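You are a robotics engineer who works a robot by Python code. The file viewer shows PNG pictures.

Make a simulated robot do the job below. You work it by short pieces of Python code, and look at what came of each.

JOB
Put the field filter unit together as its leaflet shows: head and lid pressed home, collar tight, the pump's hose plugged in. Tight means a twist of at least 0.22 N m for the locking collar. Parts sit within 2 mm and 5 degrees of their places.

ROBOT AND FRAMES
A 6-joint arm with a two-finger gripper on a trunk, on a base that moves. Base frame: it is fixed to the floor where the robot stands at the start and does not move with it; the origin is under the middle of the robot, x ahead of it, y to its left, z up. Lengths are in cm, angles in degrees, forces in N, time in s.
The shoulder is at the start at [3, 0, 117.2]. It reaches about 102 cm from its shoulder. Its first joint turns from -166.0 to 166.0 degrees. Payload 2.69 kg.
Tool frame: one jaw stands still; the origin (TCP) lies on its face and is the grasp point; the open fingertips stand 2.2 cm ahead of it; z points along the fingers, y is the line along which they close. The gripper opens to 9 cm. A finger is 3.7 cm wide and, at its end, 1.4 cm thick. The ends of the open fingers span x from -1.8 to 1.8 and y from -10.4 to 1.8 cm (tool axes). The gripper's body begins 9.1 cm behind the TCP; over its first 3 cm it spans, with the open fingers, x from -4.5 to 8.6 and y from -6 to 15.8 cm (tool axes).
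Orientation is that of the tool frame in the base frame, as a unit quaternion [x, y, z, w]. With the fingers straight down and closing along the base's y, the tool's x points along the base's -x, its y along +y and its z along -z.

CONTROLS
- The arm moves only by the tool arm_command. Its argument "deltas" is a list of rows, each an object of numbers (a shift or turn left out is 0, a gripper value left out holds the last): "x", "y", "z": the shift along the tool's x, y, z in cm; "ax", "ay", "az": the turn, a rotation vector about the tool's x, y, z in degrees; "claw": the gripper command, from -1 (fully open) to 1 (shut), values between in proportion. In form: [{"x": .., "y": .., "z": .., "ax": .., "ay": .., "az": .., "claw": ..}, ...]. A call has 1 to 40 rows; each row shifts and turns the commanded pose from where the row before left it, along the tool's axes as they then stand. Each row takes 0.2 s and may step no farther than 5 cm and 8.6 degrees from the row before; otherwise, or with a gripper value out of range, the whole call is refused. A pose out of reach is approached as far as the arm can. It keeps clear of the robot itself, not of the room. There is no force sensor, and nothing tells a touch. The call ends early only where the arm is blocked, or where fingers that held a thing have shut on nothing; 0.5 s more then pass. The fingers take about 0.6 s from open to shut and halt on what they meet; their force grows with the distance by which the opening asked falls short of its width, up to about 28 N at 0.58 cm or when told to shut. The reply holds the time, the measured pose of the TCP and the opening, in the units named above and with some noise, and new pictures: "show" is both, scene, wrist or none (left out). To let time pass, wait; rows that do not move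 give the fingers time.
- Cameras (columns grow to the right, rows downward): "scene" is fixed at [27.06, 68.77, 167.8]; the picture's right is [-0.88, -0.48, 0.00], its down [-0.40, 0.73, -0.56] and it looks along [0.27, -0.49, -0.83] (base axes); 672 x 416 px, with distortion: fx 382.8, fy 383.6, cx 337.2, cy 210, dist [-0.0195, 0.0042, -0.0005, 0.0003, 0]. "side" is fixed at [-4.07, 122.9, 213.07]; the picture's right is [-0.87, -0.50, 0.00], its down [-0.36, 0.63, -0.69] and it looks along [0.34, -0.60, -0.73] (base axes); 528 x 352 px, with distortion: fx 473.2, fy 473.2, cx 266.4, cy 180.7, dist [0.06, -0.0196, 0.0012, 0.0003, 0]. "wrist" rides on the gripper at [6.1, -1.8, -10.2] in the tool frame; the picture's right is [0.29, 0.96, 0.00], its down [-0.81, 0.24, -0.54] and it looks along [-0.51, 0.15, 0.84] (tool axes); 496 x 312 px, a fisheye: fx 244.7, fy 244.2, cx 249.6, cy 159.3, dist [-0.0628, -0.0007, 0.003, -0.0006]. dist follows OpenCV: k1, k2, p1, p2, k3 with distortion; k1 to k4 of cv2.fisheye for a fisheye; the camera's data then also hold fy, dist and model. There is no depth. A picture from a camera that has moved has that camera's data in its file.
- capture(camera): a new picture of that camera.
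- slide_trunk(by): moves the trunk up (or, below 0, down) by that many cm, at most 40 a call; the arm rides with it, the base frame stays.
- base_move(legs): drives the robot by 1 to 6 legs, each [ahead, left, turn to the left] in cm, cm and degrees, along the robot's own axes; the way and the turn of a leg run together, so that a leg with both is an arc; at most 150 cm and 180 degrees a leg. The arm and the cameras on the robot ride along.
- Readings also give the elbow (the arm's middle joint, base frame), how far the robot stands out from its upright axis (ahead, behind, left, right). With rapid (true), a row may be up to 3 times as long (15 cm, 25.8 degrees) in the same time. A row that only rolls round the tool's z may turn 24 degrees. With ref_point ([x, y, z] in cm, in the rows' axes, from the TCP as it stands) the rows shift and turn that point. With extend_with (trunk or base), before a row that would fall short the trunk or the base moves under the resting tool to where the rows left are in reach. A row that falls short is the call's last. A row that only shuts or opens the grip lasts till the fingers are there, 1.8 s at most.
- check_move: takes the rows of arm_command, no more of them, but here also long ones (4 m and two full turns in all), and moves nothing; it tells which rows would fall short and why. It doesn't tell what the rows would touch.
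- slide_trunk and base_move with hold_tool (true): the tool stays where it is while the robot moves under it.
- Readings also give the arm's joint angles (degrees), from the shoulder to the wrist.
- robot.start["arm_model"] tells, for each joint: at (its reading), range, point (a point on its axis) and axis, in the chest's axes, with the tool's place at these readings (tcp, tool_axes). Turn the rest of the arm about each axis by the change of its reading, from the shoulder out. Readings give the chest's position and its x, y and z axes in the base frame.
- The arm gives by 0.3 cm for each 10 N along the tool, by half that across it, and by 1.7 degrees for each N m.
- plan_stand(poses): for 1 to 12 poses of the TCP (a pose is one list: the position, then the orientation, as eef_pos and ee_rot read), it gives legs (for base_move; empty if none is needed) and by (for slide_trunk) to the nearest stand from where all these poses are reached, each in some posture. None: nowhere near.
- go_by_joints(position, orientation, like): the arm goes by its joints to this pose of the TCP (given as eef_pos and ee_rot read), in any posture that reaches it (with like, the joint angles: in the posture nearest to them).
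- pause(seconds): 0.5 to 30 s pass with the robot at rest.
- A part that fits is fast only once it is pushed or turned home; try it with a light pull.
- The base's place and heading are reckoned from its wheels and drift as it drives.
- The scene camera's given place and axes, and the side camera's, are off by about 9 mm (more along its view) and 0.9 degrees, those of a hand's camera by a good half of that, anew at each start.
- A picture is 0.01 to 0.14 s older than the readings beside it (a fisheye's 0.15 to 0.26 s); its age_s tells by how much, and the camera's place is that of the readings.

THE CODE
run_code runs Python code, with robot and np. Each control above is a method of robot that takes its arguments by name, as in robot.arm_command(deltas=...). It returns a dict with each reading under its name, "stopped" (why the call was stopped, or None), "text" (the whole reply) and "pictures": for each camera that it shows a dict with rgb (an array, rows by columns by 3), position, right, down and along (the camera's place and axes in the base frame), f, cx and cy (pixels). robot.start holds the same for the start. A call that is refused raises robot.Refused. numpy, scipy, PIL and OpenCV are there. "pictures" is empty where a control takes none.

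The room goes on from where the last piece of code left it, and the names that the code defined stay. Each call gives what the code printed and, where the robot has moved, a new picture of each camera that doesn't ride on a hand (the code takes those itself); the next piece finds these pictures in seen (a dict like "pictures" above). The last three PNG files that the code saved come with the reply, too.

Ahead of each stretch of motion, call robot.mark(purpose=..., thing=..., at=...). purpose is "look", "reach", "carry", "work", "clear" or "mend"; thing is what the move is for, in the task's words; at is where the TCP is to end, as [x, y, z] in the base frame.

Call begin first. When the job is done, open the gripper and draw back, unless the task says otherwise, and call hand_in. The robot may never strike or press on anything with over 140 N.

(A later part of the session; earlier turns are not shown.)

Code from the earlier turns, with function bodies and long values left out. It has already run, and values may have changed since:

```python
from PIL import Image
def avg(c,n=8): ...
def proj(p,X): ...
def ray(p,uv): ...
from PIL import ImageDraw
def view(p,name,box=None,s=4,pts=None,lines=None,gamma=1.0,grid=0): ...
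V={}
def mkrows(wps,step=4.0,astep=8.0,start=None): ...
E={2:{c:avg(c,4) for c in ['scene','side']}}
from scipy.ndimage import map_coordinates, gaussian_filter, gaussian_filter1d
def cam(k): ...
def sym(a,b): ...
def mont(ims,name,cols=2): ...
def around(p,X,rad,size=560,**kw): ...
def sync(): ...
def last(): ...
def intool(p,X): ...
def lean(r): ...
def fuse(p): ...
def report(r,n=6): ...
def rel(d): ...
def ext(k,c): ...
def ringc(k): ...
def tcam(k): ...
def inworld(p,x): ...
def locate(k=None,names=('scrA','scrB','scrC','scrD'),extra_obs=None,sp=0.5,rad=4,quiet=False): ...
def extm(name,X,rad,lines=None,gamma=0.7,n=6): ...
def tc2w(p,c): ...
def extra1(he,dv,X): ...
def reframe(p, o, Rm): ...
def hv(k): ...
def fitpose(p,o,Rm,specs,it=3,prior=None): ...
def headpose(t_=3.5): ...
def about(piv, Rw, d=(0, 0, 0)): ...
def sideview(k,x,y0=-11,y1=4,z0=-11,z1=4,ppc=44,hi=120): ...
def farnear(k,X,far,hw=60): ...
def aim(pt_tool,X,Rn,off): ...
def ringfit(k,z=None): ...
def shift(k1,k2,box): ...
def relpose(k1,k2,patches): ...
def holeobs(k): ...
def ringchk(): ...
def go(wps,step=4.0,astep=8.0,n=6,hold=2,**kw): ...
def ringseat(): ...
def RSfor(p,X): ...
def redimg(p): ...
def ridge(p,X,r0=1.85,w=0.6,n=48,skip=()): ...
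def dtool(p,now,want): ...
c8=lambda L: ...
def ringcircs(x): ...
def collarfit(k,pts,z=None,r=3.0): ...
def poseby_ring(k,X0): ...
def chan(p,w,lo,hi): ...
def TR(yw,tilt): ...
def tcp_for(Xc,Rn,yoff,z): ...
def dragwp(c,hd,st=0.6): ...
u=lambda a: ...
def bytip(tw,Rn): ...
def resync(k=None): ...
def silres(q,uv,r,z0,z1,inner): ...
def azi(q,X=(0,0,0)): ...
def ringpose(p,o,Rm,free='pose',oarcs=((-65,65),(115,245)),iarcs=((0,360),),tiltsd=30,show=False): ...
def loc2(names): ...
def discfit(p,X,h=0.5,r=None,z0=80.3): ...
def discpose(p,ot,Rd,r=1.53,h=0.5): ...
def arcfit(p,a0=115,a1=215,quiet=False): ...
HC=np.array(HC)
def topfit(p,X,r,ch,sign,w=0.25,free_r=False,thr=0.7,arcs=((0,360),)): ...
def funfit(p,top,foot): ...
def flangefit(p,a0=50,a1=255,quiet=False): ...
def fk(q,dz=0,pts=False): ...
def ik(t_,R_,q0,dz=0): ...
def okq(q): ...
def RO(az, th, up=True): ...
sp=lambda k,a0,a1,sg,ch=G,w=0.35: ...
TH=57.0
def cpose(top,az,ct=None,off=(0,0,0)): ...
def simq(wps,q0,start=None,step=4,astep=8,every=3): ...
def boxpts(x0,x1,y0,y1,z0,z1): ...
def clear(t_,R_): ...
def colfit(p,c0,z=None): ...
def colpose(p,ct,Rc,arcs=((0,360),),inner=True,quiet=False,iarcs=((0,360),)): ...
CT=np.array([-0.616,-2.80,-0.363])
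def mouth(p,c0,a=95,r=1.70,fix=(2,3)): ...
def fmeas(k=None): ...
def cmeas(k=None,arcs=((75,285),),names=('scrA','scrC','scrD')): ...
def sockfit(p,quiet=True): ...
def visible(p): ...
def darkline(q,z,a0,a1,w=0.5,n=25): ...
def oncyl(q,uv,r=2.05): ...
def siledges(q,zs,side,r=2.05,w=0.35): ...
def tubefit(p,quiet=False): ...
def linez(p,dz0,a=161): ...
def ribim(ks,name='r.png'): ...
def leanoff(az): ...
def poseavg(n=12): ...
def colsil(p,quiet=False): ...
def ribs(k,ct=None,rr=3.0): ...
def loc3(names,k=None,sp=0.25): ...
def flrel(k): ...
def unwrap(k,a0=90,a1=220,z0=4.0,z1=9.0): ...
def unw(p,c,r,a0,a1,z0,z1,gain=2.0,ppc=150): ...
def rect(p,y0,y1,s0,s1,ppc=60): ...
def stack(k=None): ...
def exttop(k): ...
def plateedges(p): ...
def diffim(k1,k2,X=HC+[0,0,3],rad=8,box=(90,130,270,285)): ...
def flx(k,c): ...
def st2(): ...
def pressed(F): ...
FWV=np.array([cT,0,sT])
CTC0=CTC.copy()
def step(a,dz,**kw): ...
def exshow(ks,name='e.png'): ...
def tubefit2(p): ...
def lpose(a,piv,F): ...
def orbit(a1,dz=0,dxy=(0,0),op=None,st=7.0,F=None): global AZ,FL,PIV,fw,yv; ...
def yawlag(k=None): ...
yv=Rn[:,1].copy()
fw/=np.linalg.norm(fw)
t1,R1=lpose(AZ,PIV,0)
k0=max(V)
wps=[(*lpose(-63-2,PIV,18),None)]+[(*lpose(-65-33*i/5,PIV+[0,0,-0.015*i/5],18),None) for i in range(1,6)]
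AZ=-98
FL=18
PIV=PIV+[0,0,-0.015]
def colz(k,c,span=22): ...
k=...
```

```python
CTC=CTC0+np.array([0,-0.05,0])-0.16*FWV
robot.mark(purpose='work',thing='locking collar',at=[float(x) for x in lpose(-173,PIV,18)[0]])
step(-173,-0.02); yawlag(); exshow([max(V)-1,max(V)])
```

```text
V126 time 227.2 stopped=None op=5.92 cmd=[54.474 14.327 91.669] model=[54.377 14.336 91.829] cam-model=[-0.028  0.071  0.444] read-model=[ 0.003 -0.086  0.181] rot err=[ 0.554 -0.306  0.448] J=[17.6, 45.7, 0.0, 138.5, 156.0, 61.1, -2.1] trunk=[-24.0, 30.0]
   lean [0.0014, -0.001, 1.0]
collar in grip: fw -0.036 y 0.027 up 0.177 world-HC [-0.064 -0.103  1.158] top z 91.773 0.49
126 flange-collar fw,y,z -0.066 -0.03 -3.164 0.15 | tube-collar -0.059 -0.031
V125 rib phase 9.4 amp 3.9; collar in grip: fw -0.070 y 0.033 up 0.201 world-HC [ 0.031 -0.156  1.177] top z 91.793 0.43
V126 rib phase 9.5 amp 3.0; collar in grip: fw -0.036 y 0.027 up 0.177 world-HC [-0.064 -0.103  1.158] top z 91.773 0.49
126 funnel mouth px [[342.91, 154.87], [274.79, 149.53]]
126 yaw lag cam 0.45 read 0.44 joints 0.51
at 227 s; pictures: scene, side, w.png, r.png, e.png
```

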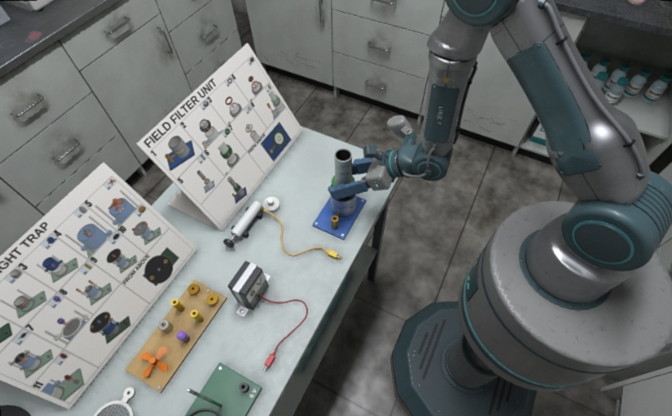

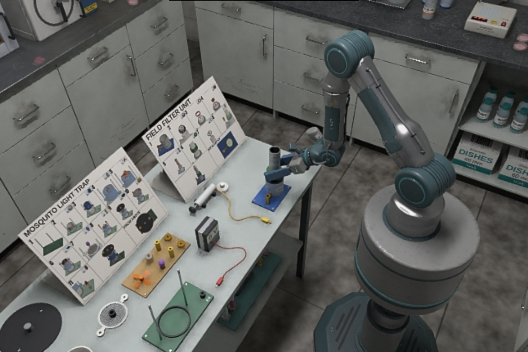

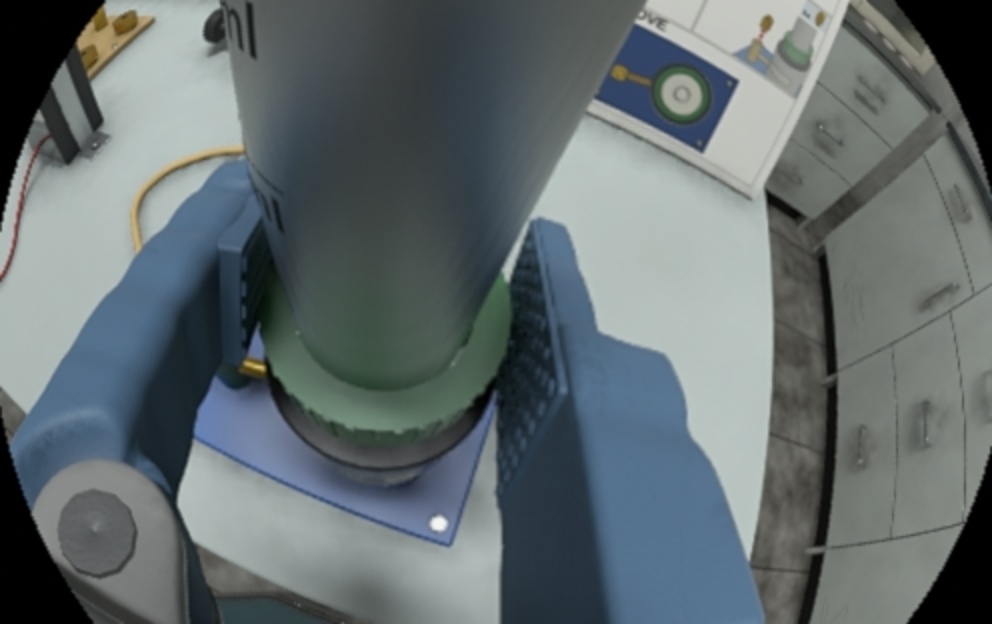

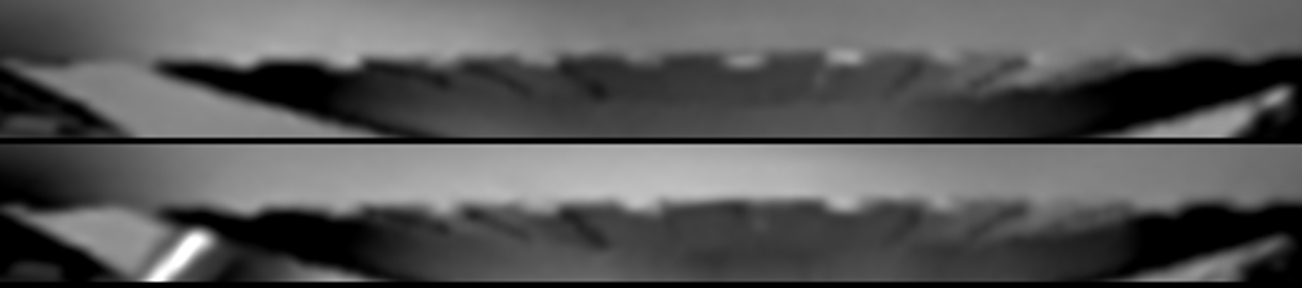

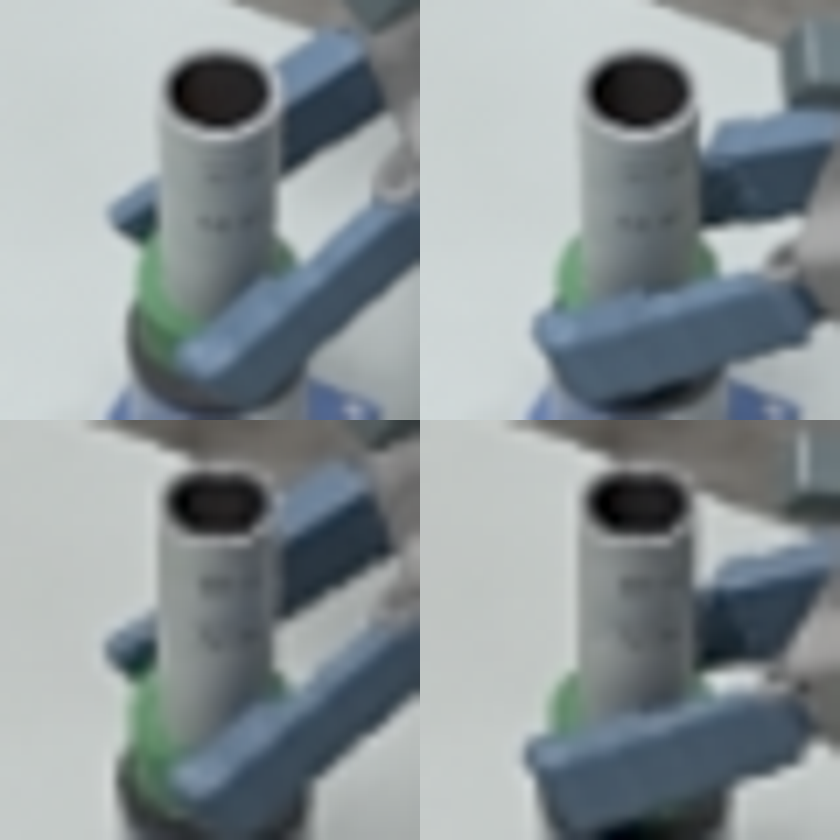

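```python
LP0=np.array([79,0,80.3]); LU=np.array([14.7,0,26.1]); LU=LU/np.linalg.norm(LU); LN=np.cross([0,-1,0],LU)
def onleaf(p,uv):
    v=ray(p,uv)[0]; t=((LP0-p['position'])@LN)/(v@LN); return p['position']+t*v
sc=ext(126,'scene')
pan={'final':(237,187),'p8':(274,100),'p6':(228,153),'above':(276,141)}
for n,u in pan.items():
    X=onleaf(sc,u); best=[]
    for k in V:
        if not isinstance(k,int): continue
        try: p=cam(k)
        except Exception as e: continue
        if (X-p['position'])@p['along']<0: continue
        u0,u1,u2=proj(p,[X,X+LU,X+[0,-1,0]])
        if 20<u0[0]<476 and 20<u0[1]<292:
            J=np.array([u1-u0,u2-u0]); best.append((round(float(np.linalg.svd(J)[1].min()),1),k,u0.round().tolist()))
    print(n,X.round(1),sorted(best)[::-1][:10])
```

```text
final [81.2 26.5 84.3] [(8.5, 45, [463.0, 206.0]), (8.5, 44, [462.0, 206.0]), (8.0, 37, [345.0, 289.0]), (7.7, 34, [350.0, 291.0]), (7.7, 33, [349.0, 286.0]), (7.6, 32, [290.0, 287.0]), (7.6, 30, [290.0, 284.0]), (6.1, 124, [414.0, 139.0]), (6.1, 122, [429.0, 266.0]), (6.1, 118, [365.0, 67.0])]
p8 [85.4 -1.  91.7] [(7.6, 66, [153.0, 272.0]), (5.7, 30, [28.0, 285.0]), (5.2, 0, [256.0, 220.0]), (5.1, 1, [139.0, 192.0]), (4.9, 97, [394.0, 58.0]), (4.8, 99, [406.0, 45.0]), (4.8, 98, [406.0, 46.0]), (4.8, 92, [404.0, 46.0]), (4.7, 126, [397.0, 24.0]), (4.7, 121, [398.0, 24.0])]
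p6 [85.3 22.  91.6] [(5.8, 124, [472.0, 151.0]), (5.8, 88, [468.0, 153.0]), (5.6, 118, [423.0, 62.0]), (5.6, 89, [393.0, 33.0]), (5.4, 72, [207.0, 285.0]), (5.4, 71, [211.0, 287.0]), (5.4, 70, [212.0, 286.0]), (5.4, 69, [213.0, 280.0]), (5.4, 2, [79.0, 171.0]), (5.1, 1, [263.0, 221.0])]
above [81.   6.9 83.9] [(15.3, 75, [349.0, 98.0]), (15.3, 74, [348.0, 97.0]), (13.4, 76, [325.0, 122.0]), (13.4, 73, [314.0, 127.0]), (9.3, 32, [102.0, 245.0]), (9.3, 28, [94.0, 272.0]), (9.2, 31, [100.0, 253.0]), (9.2, 29, [95.0, 271.0]), (9.1, 33, [146.0, 291.0]), (9.1, 30, [106.0, 236.0])]
at 227 s; pictures: none, as the robot has not moved
```

```python
def rect(p,X,half=6.5,n=520):
    a=np.linspace(-half,half,n); A,B=np.meshgrid(a,a); P_=X+A[...,None]*np.array([0,-1,0])-B[...,None]*LU
    uv=proj(p,P_.reshape(-1,3)); return np.stack([map_coordinates(np.asarray(p['rgb'],float)[...,c],[uv[:,1],uv[:,0]],order=3).reshape(n,n) for c in range(3)],-1)
toim=lambda a:Image.fromarray(np.clip(255*(np.clip(a,0,255)/255)**0.75,0,255).astype(np.uint8))
Xf=onleaf(sc,pan['final']); X8=onleaf(sc,pan['p8'])
mont([toim(rect(cam(k),Xf,n=400)) for k in (45,37,34,32,124,122)],'a.png',cols=3)
mont([toim(rect(cam(k),X8,n=400)) for k in (66,0,1,97,92,120)],'b.png',cols=3)
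```

```text
at 227 s; pictures: a.png, b.png
```

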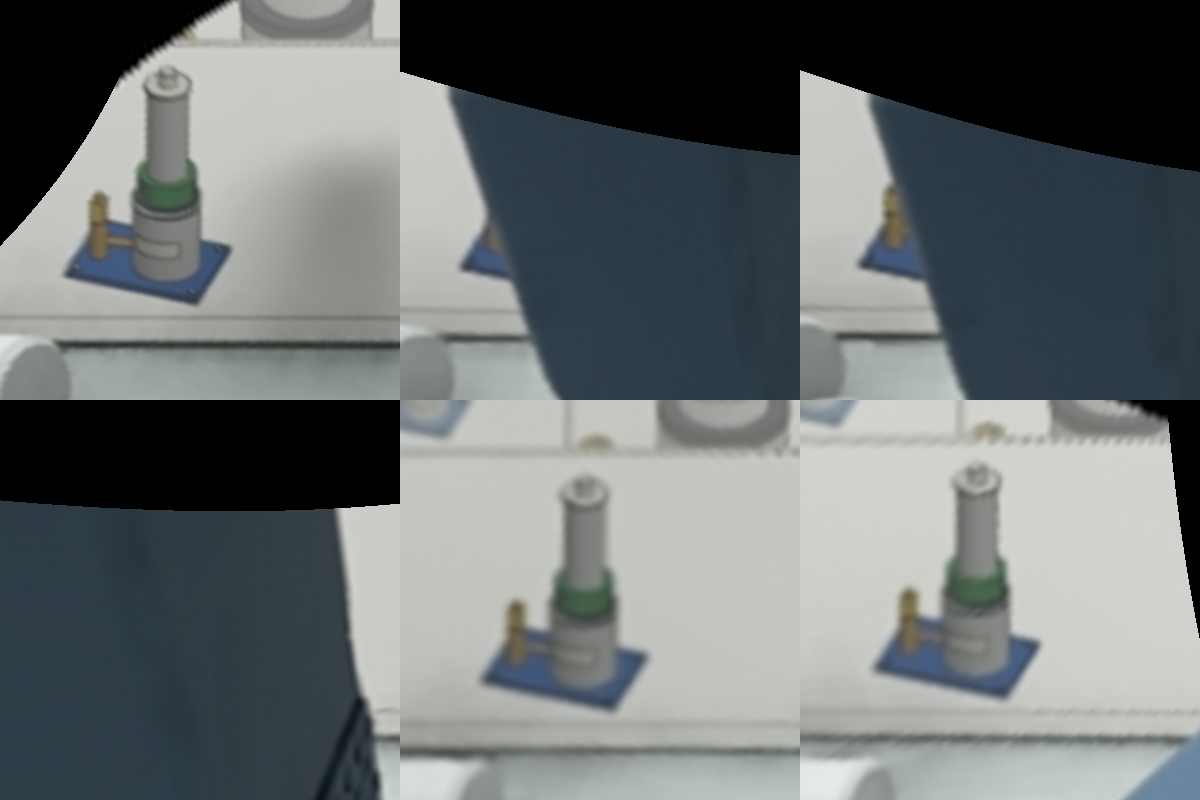

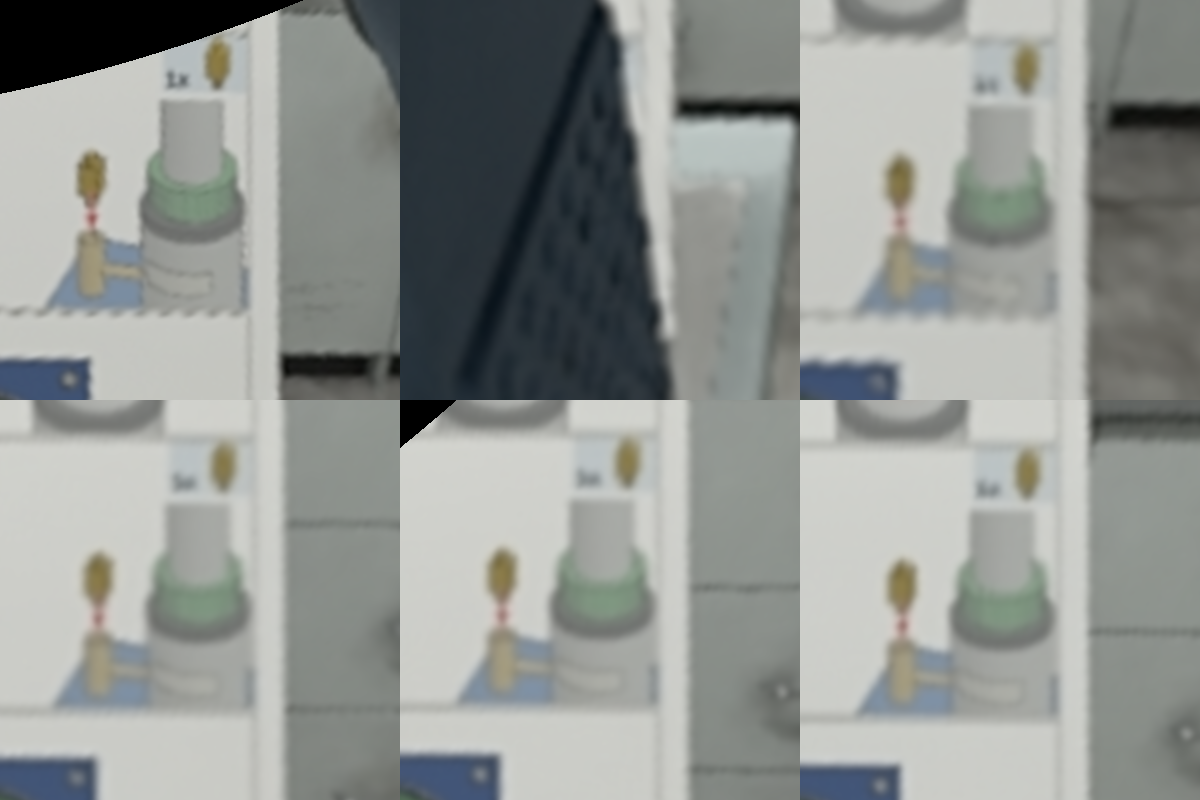

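```python
def setaz(a):
    global AZ,yv,fw
    AZ=a; Rn=RO(AZ,TH); yv=Rn[:,1].copy(); fw=np.array([Rn[0,2],Rn[1,2],0]); fw/=np.linalg.norm(fw)
def back(a1,f=-0.1):
    global CTC,FL
    robot.mark(purpose='reach',thing='locking collar',at=[float(x) for x in lpose(a1,PIV,0)[0]])
    t0,R0=lpose(AZ,PIV,0); wps=[(t0,R0,None),(t0,R0,6.8)]
    CTC=CTC0+np.array([0,-0.35,0])+f*FWV; wps.append((*lpose(AZ,PIV,0),None))
    n=int(np.ceil(abs(a1-AZ)/8.2))
    for i in range(1,n+1): wps.append((*lpose(AZ+(a1-AZ)*i/n,PIV,0),None))
    rows,_,_=mkrows(wps,4,8.3); ck=robot.check_move(deltas=rows)['text']; assert 'every row' in ck,ck
    assert min(clear(w[0],w[1])[1] for w in wps)>4
    go(wps,astep=8.3,hold=1); setaz(a1); FL=0
    stack(); view(last(),'w.png',s=2.0,gamma=0.9); k=max(V); E[k]={c:avg(c,6) for c in ['scene','side']}; exttop(k); print(colz(k,'scene'),colz(k,'side'))
back(-43); exshow([122,max(V)])
```

```text
V127 time 232.3 stopped=None op=6.8 cmd=[55.247 19.759 92.137] model=[55.389 19.786 92.16 ] cam-model=[-0.086  0.217  0.086] read-model=[-0.059  0.134  0.02 ] rot err=[ 0.034 -0.351  0.399] J=[13.0, 67.2, 0.0, 67.7, 24.7, 97.1, 20.4] trunk=[-24.0, 30.0]
   lean [0.004, -0.0008, 1.0]
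collar in grip: fw -0.163 y -0.332 up 0.189 world-HC [ 0.436 -0.134  1.421] top z 92.036 0.53
127 flange-collar fw,y,z -0.053 -0.022 -3.331 0.15 | tube-collar -2.865 -0.19
127 funnel mouth px [[342.78, 154.21], [274.51, 148.56]]
[90.34 92.47 93.99 34.21] [90.3  92.3  93.68 31.09]
at 232 s; pictures: scene, side, w.png, e.png
```

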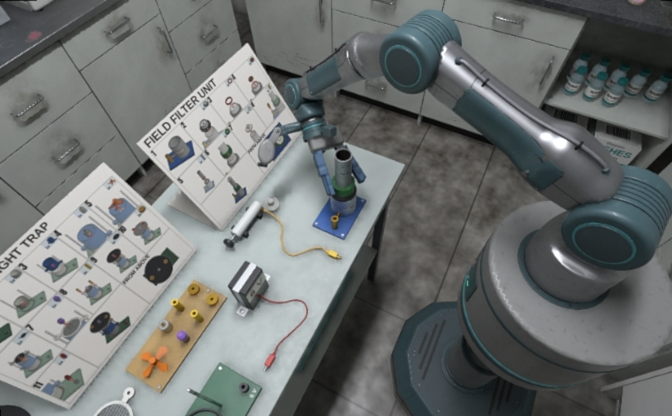

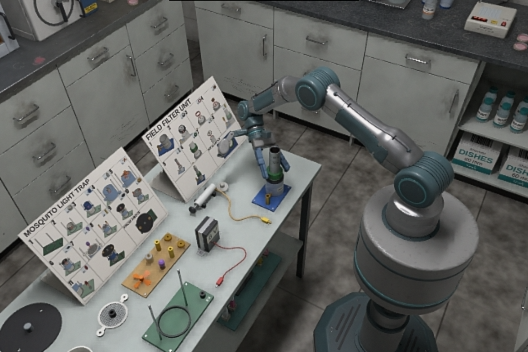

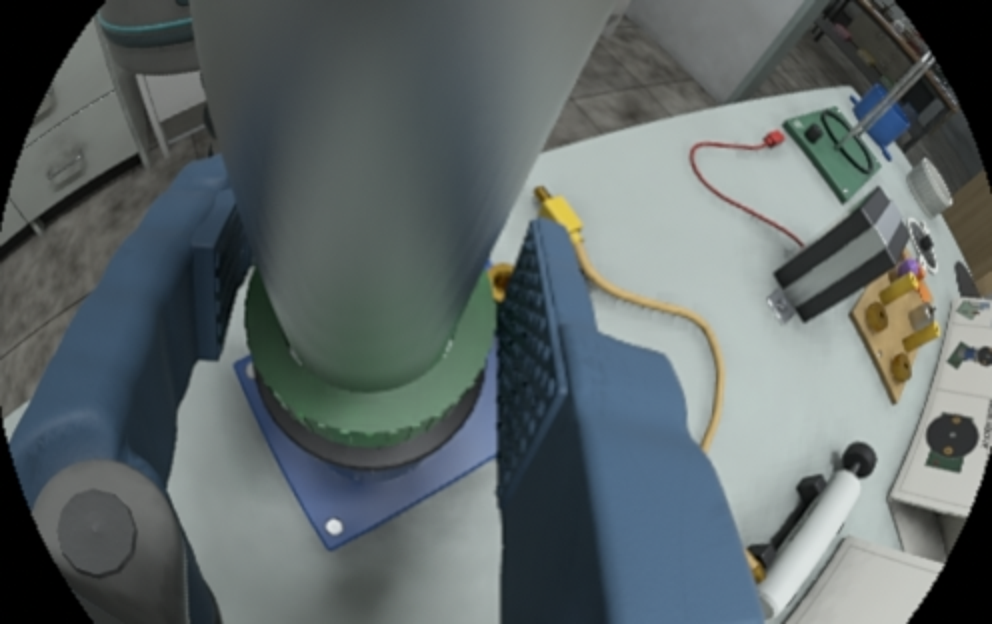

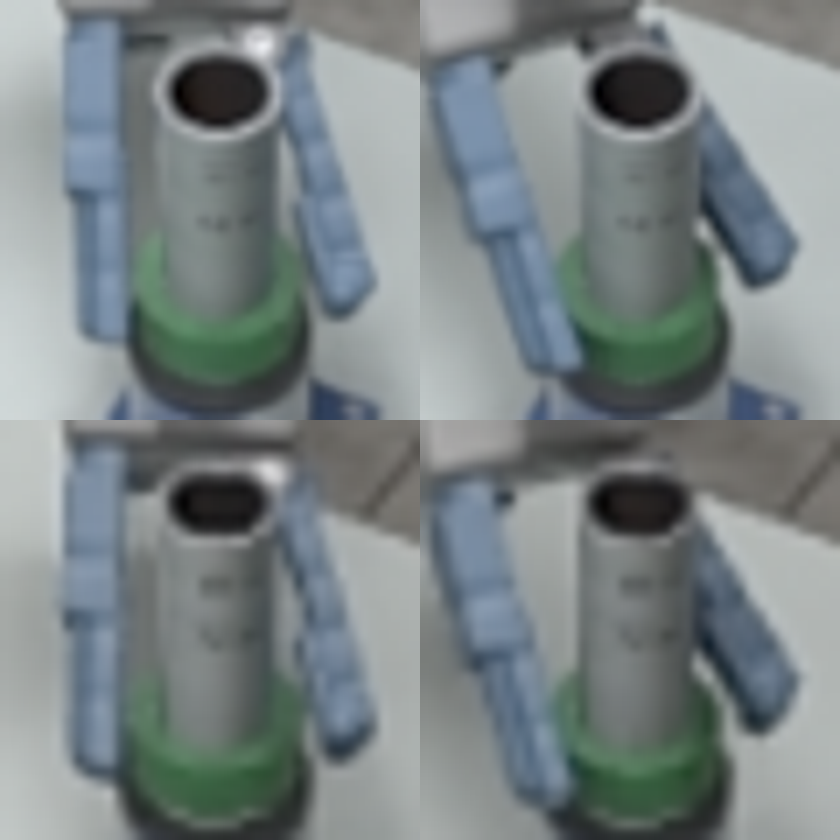

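```python
CTC=CTC0+np.array([0,-0.05,0])-0.05*FWV; t1,R1=lpose(AZ,PIV,0)
robot.mark(purpose='work',thing='locking collar',at=[float(x) for x in lpose(-108,PIV,20)[0]])
go([(t1,R1,None),(t1,R1,5.35)],hold=0); k0=max(V); o=colsil(last()); d=intool(last(),o)-CT; f=d@FWV
CTC=CTC0+np.array([0,-0.05,0])+(f-0.13)*FWV
wps=[(*lpose(AZ-2,PIV,20),None)]+[(*lpose(-45-63*i/8,PIV+[0,0,-0.03*i/8],20),None) for i in range(1,9)]
go(wps); setaz(-108); FL=20; PIV=PIV+[0,0,-0.03]
stack(); k=max(V); view(last(),'w.png',s=2.0,gamma=0.9); ribim([k0,k]); yawlag(k0); yawlag()
E[k]={c:avg(c,6) for c in ['scene','side']}; exttop(k); exshow([127,k]); print(colz(k,'scene'),colz(k,'side'))
```

```text
V128 time 233.8 stopped=None op=5.92 cmd=[55.079 19.507 92.137] model=[55.23  19.497 92.154] cam-model=[-0.204  0.123  0.005] read-model=[-0.16   0.133  0.106] rot err=[-0.023 -0.183  0.452] J=[13.2, 67.3, 0.0, 67.8, 24.5, 97.1, 20.3] trunk=[-24.0, 30.0]
   lean [0.0041, -0.0012, 1.0]
collar in grip: fw -0.067 y 0.002 up 0.225 world-HC [ 0.411 -0.133  1.442] top z 92.057 0.51
V129 time 236.2 stopped=None op=5.92 cmd=[56.467 16.89  91.587] model=[56.417 16.807 91.719] cam-model=[-0.041  0.029  0.441] read-model=[-0.027 -0.047  0.181] rot err=[0.157 0.301 0.81 ] J=[26.8, 53.4, 0.0, 103.9, 67.9, 63.3, 24.8] trunk=[-24.0, 30.0]
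   lean [0.0019, -0.002, 1.0]
collar in grip: fw -0.071 y 0.014 up 0.229 world-HC [ 0.129 -0.158  1.092] top z 91.707 0.55
129 flange-collar fw,y,z -0.056 -0.018 -3.34 0.17 | tube-collar -0.012 0.013
V128 rib phase 4.0 amp 3.4; collar in grip: fw -0.067 y 0.002 up 0.225 world-HC [ 0.411 -0.133  1.442] top z 92.057 0.51
V129 rib phase 4.2 amp 2.9; collar in grip: fw -0.071 y 0.014 up 0.229 world-HC [ 0.129 -0.158  1.092] top z 91.707 0.55
128 yaw lag cam 0.45 read 0.32 joints 0.42
129 yaw lag cam 0.81 read 0.75 joints 0.83
129 funnel mouth px [[343.22, 154.67], [275.64, 149.54]]
[90.2  92.33 93.94 32.52] [90.01 92.05 93.71 23.24]
at 236 s; pictures: scene, side, w.png, r.png, e.png
```

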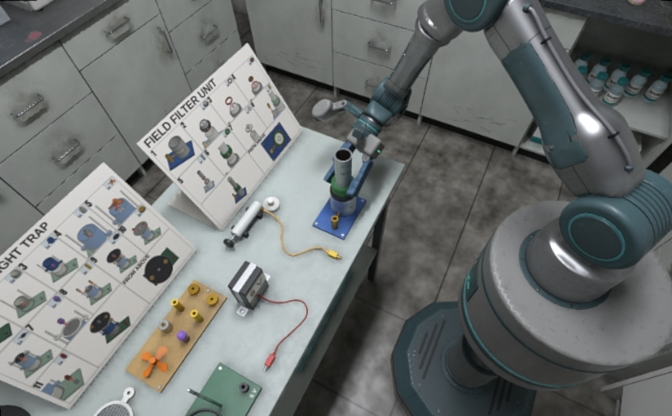

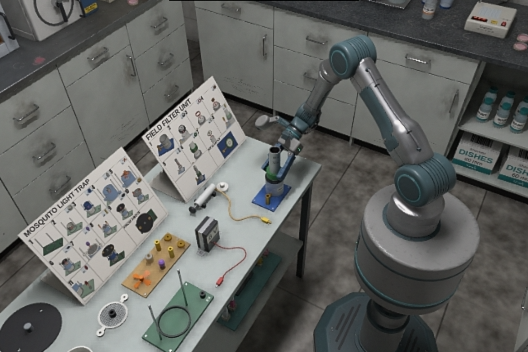

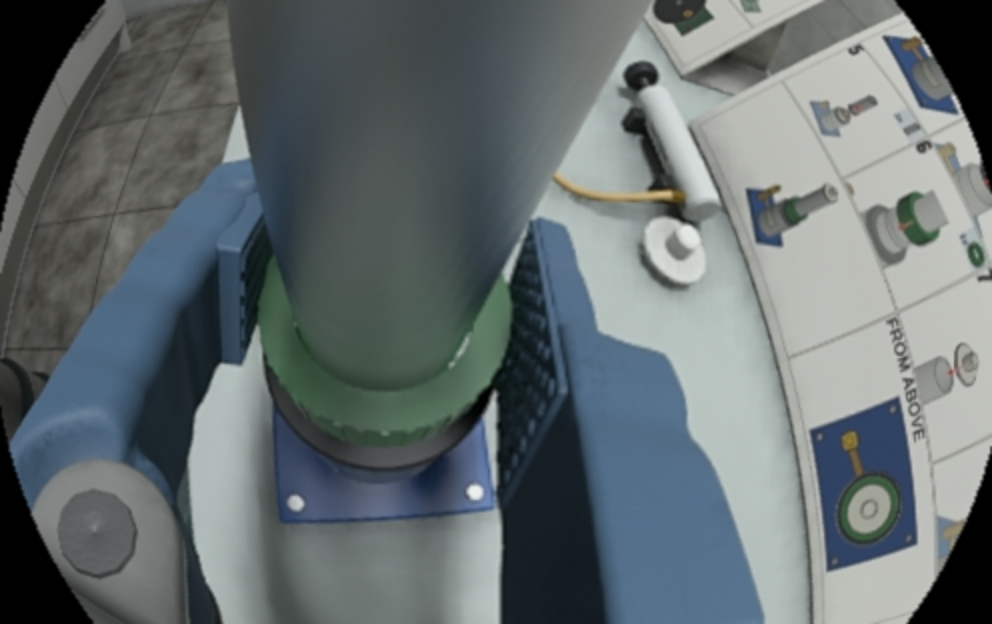

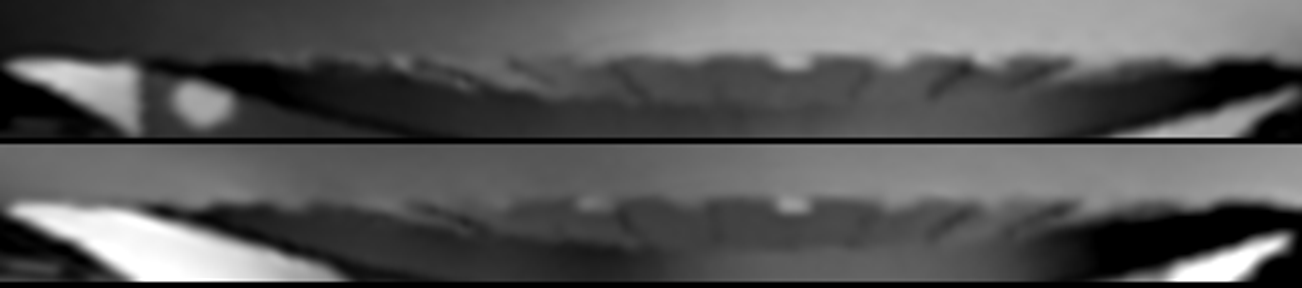

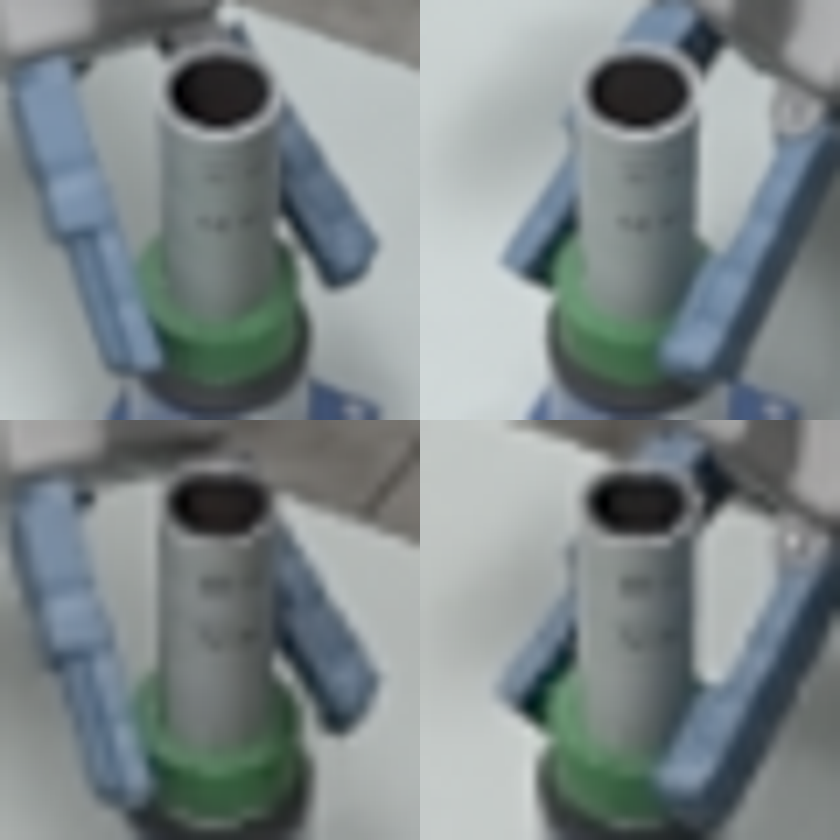

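```python
CTC=CTC0+np.array([0,-0.05,0])-0.11*FWV
robot.mark(purpose='work',thing='locking collar',at=[float(x) for x in lpose(-148,PIV,20)[0]])
step(-148,-0.02); yawlag(); exshow([max(V)-1,max(V)])
```

```text
V130 time 237.9 stopped=None op=5.92 cmd=[55.536 14.996 91.567] model=[55.439 14.968 91.726] cam-model=[-0.038  0.044  0.447] read-model=[ 0.161 -0.058  0.224] rot err=[ 0.452 -0.392  0.703] J=[26.2, 47.1, 0.0, 128.0, 118.6, 55.1, 4.5] trunk=[-24.0, 30.0]
   lean [0.0014, -0.0014, 1.0]
collar in grip: fw -0.059 y 0.017 up 0.279 world-HC [-0.066 -0.173  1.136] top z 91.751 0.35
130 flange-collar fw,y,z -0.06 -0.022 -3.28 0.17 | tube-collar -5.724 3.628
V129 rib phase 4.2 amp 2.9; collar in grip: fw -0.071 y 0.014 up 0.229 world-HC [ 0.129 -0.158  1.092] top z 91.707 0.55
V130 rib phase 4.5 amp 2.8; collar in grip: fw -0.059 y 0.017 up 0.279 world-HC [-0.066 -0.173  1.136] top z 91.751 0.35
130 funnel mouth px [[342.89, 154.84], [274.75, 149.46]]
130 yaw lag cam 0.70 read 0.79 joints 0.72
at 238 s; pictures: scene, side, w.png, r.png, e.png
```

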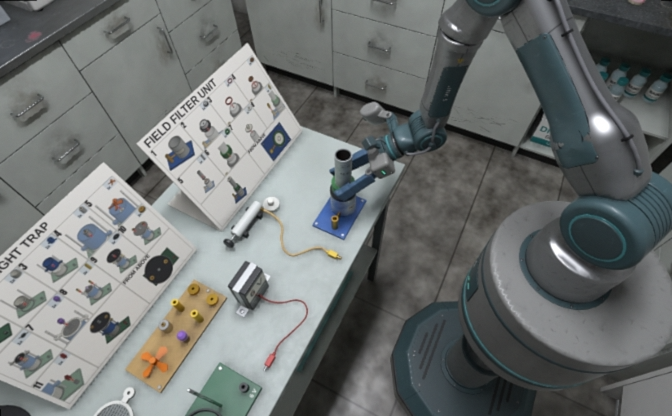

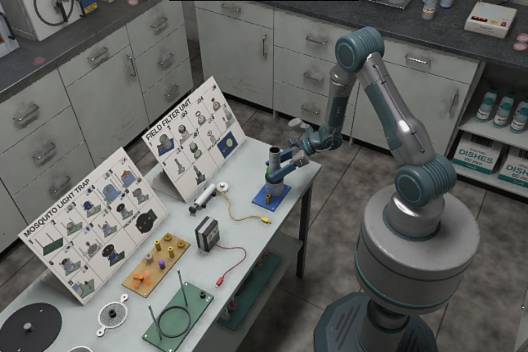

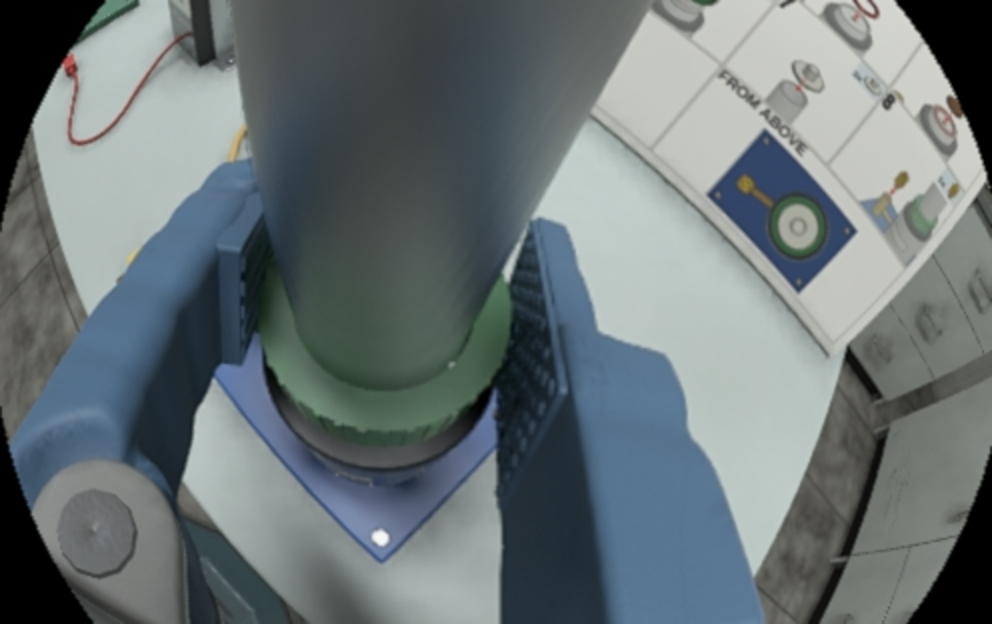

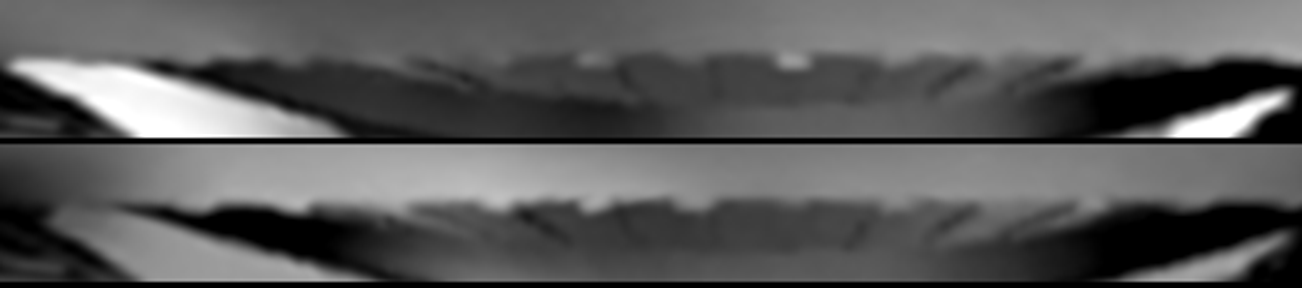

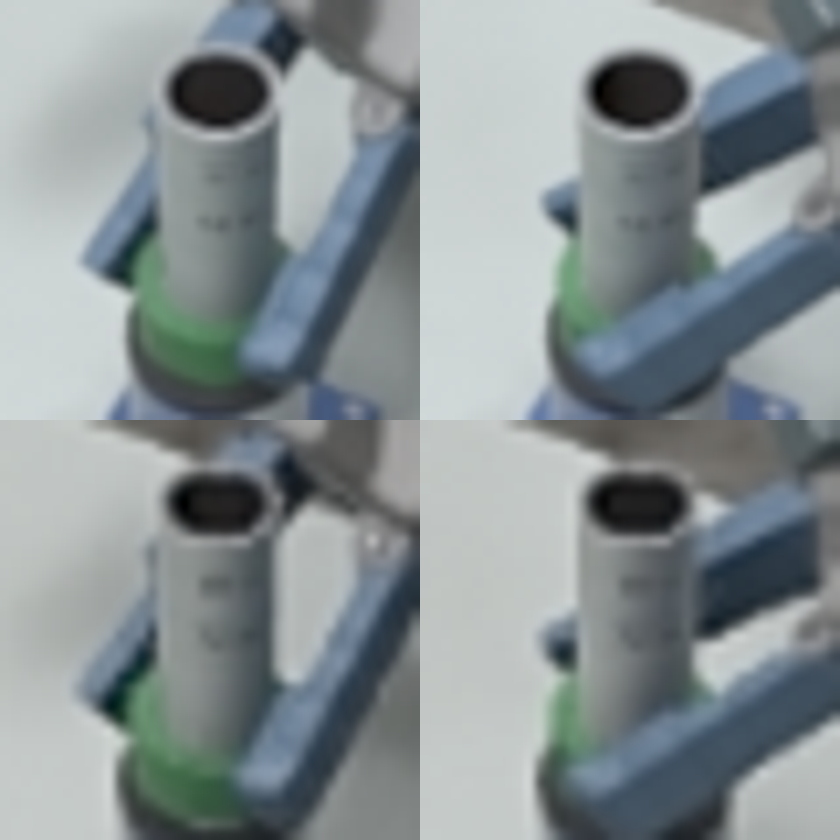

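```python
CTC=CTC0+np.array([0,-0.05,0])-0.08*FWV
robot.mark(purpose='work',thing='locking collar',at=[float(x) for x in lpose(-173,PIV,20)[0]])
step(-173,-0.04); yawlag(); exshow([max(V)-1,max(V)])
```

```text
V131 time 239.2 stopped=None op=5.92 cmd=[54.417 14.319 91.527] model=[54.339 14.336 91.677] cam-model=[-0.006  0.042  0.419] read-model=[0.041 0.014 0.313] rot err=[ 0.278 -0.582  0.476] J=[17.6, 46.0, 0.0, 138.5, 156.3, 61.8, -2.7] trunk=[-24.0, 30.0]
   lean [0.0016, -0.0009, 1.0]
collar in grip: fw -0.045 y 0.016 up 0.270 world-HC [-0.111 -0.099  1.072] top z 91.687 0.33
131 flange-collar fw,y,z -0.067 -0.02 -3.229 0.17 | tube-collar -2.265 1.729
V130 rib phase 4.5 amp 2.8; collar in grip: fw -0.059 y 0.017 up 0.279 world-HC [-0.066 -0.173  1.136] top z 91.751 0.35
V131 rib phase 4.4 amp 4.7; collar in grip: fw -0.045 y 0.016 up 0.270 world-HC [-0.111 -0.099  1.072] top z 91.687 0.33
131 funnel mouth px [[342.91, 154.87], [274.79, 149.55]]
131 yaw lag cam 0.48 read 0.53 joints 0.51
at 239 s; pictures: scene, side, w.png, r.png, e.png
```

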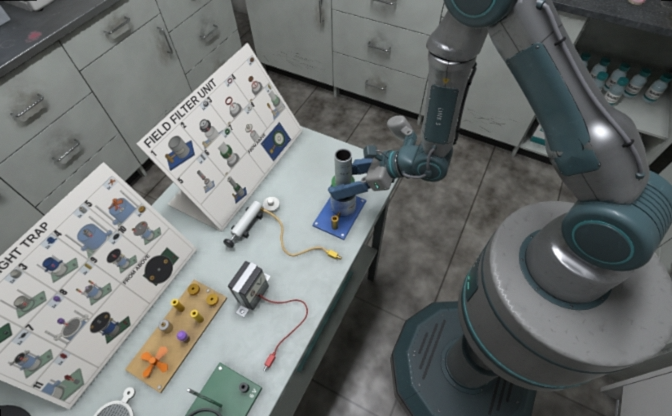

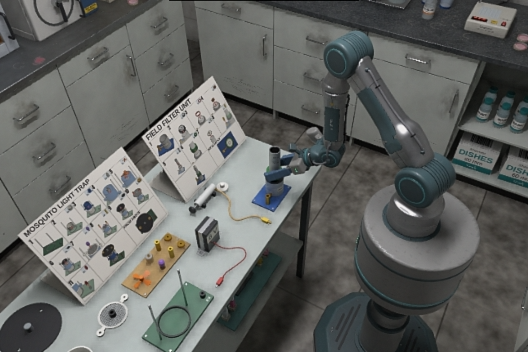

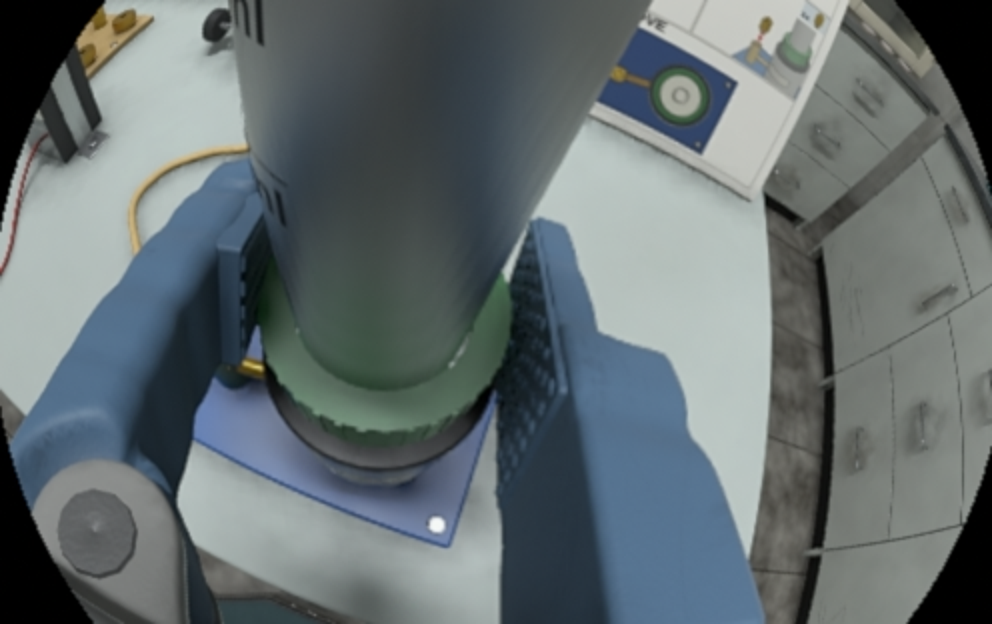

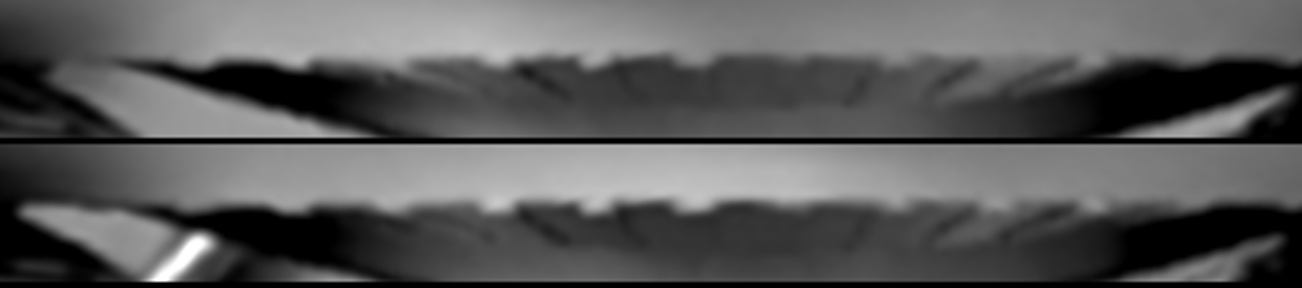

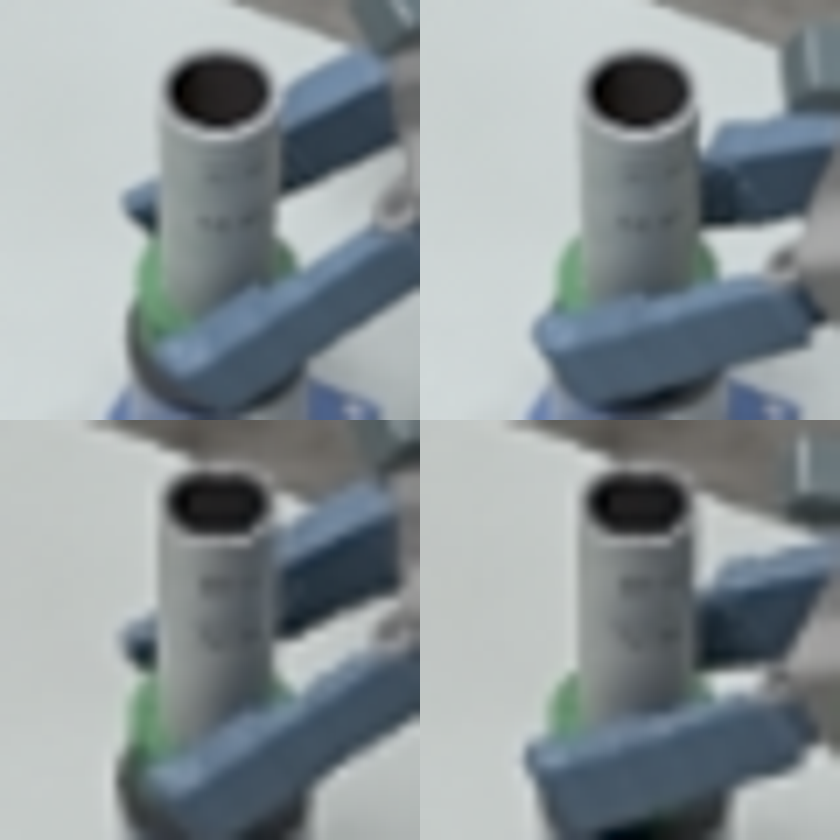

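```python
a=toim(rect(cam(66),X8+np.array([0,1,0])*1.5-LU*0.3,half=3.6,n=900)); b=toim(rect(cam(45),Xf+np.array([0,1,0])*1.5+LU*0.4,half=4.3,n=900))
for im in (a,b):
    d=ImageDraw.Draw(im)
    for x in range(0,900,50):
        d.line([(x,0),(x,8)],fill=(255,0,0)); d.text((x+2,8),str(x),fill=(255,0,0)); d.line([(0,x),(8,x)],fill=(255,0,0)); d.text((10,x-5),str(x),fill=(255,0,0))
a.save('a.png'); b.save('b.png')
```

```text
at 239 s; pictures: a.png, b.png
```

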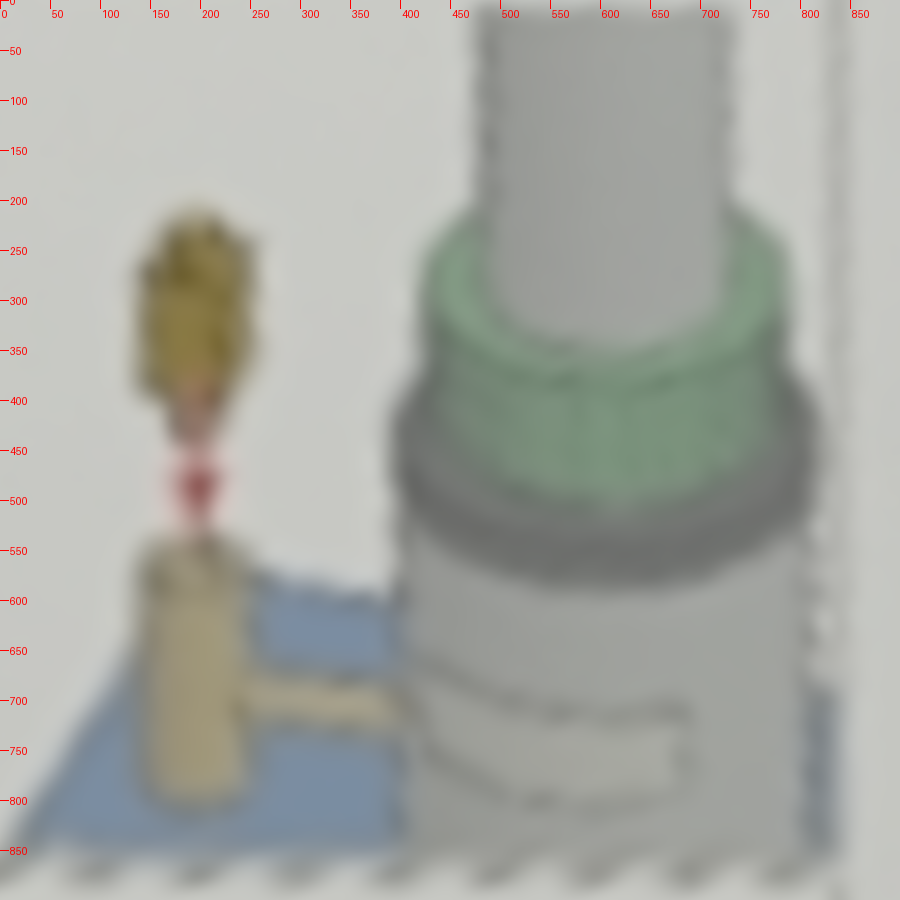

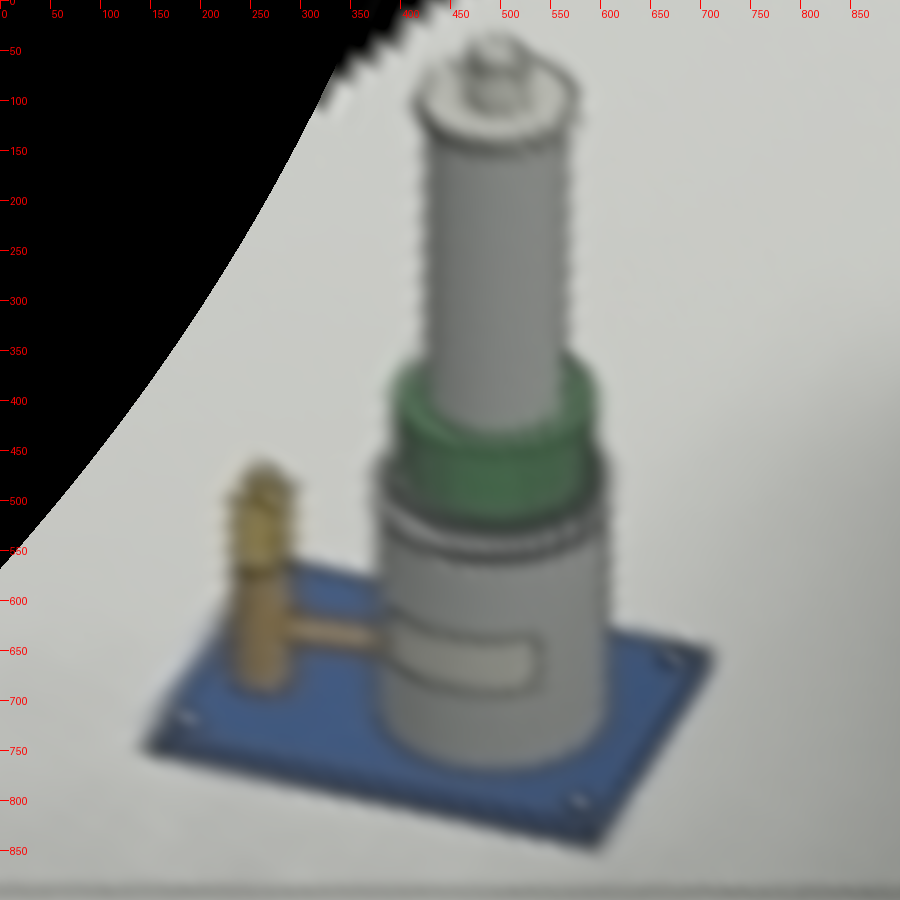

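```python
def prof(k,c,a0=-12,a1=12):
    q=ext(k,c); a=azi(q,HC)+180; A=np.radians(a+np.linspace(a0,a1,25)); zs=np.linspace(86,96,201)
    uv=[proj(q,np.c_[np.full(201,HC[0]+3*np.cos(t_)),np.full(201,HC[1]+3*np.sin(t_)),zs]).T[::-1] for t_ in A]
    return zs,np.stack([np.mean([map_coordinates(q['rgb'][...,j],u,order=3) for u in uv],0) for j in range(3)],1)
def cen(zs,d,z0,w):
    for _ in range(3):
        ww=np.clip(d,0,None)**2*(abs(zs-z0)<w); z0=(ww*zs).sum()/ww.sum()
    return z0
rot={87:185,88:240,116:390,117:425,122:510,124:545,127:620,129:685}
for c in ('scene','side'):
  for k in rot:
    zs,P=prof(k,c); G_=np.gradient(P@[-0.5,1,-0.5]); L=np.gradient(P[:,1]); Rr=np.gradient(P[:,0]+P[:,2])
    e=[cen(zs,-L,88,0.8),cen(zs,G_,90.3,0.9),cen(zs,L,92.5,0.6),cen(zs,Rr,94,0.7)]
    print(c,k,rot[k],np.round(e,2),'rel',np.round(np.array(e[1:])-e[0],2))
mont([around(ext(k,'scene'),HC+[0,0,0.5],5,size=320,gamma=0.7) for k in rot],'a.png',cols=4)
```

```text
scene 87 185 [87.75 90.39 92.71 94.21] rel [2.64 4.96 6.46]
scene 88 240 [87.74 90.34 92.63 94.02] rel [2.6  4.9  6.28]
scene 116 390 [87.87 90.54 92.95 93.01] rel [2.67 5.08 5.14]
scene 117 425 [87.75 90.23 92.58 93.9 ] rel [2.48 4.83 6.15]
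scene 122 510 [87.75 90.22 92.52 93.86] rel [2.46 4.76 6.11]
scene 124 545 [87.76 90.16 92.5  93.96] rel [2.41 4.74 6.2 ]
scene 127 620 [87.75 90.12 92.47 93.81] rel [2.37 4.71 6.06]
scene 129 685 [87.76 89.96 92.41 93.85] rel [2.2  4.65 6.09]
side 87 185 [87.95 90.38 92.68 93.96] rel [2.43 4.73 6.01]
side 88 240 [87.94 90.29 92.65 93.8 ] rel [2.35 4.71 5.86]
side 116 390 [88.39 90.59 92.77 94.48] rel [2.19 4.38 6.08]
side 117 425 [87.95 90.17 92.6  93.8 ] rel [2.22 4.65 5.85]
side 122 510 [87.95 90.12 92.49 93.5 ] rel [2.17 4.54 5.55]
side 124 545 [87.95 90.13 92.45 93.43] rel [2.18 4.5  5.48]
side 127 620 [87.95 90.12 92.22 93.91] rel [2.17 4.27 5.96]
side 129 685 [87.95 89.98 92.17 93.74] rel [2.03 4.21 5.79]
at 239 s; pictures: a.png
```

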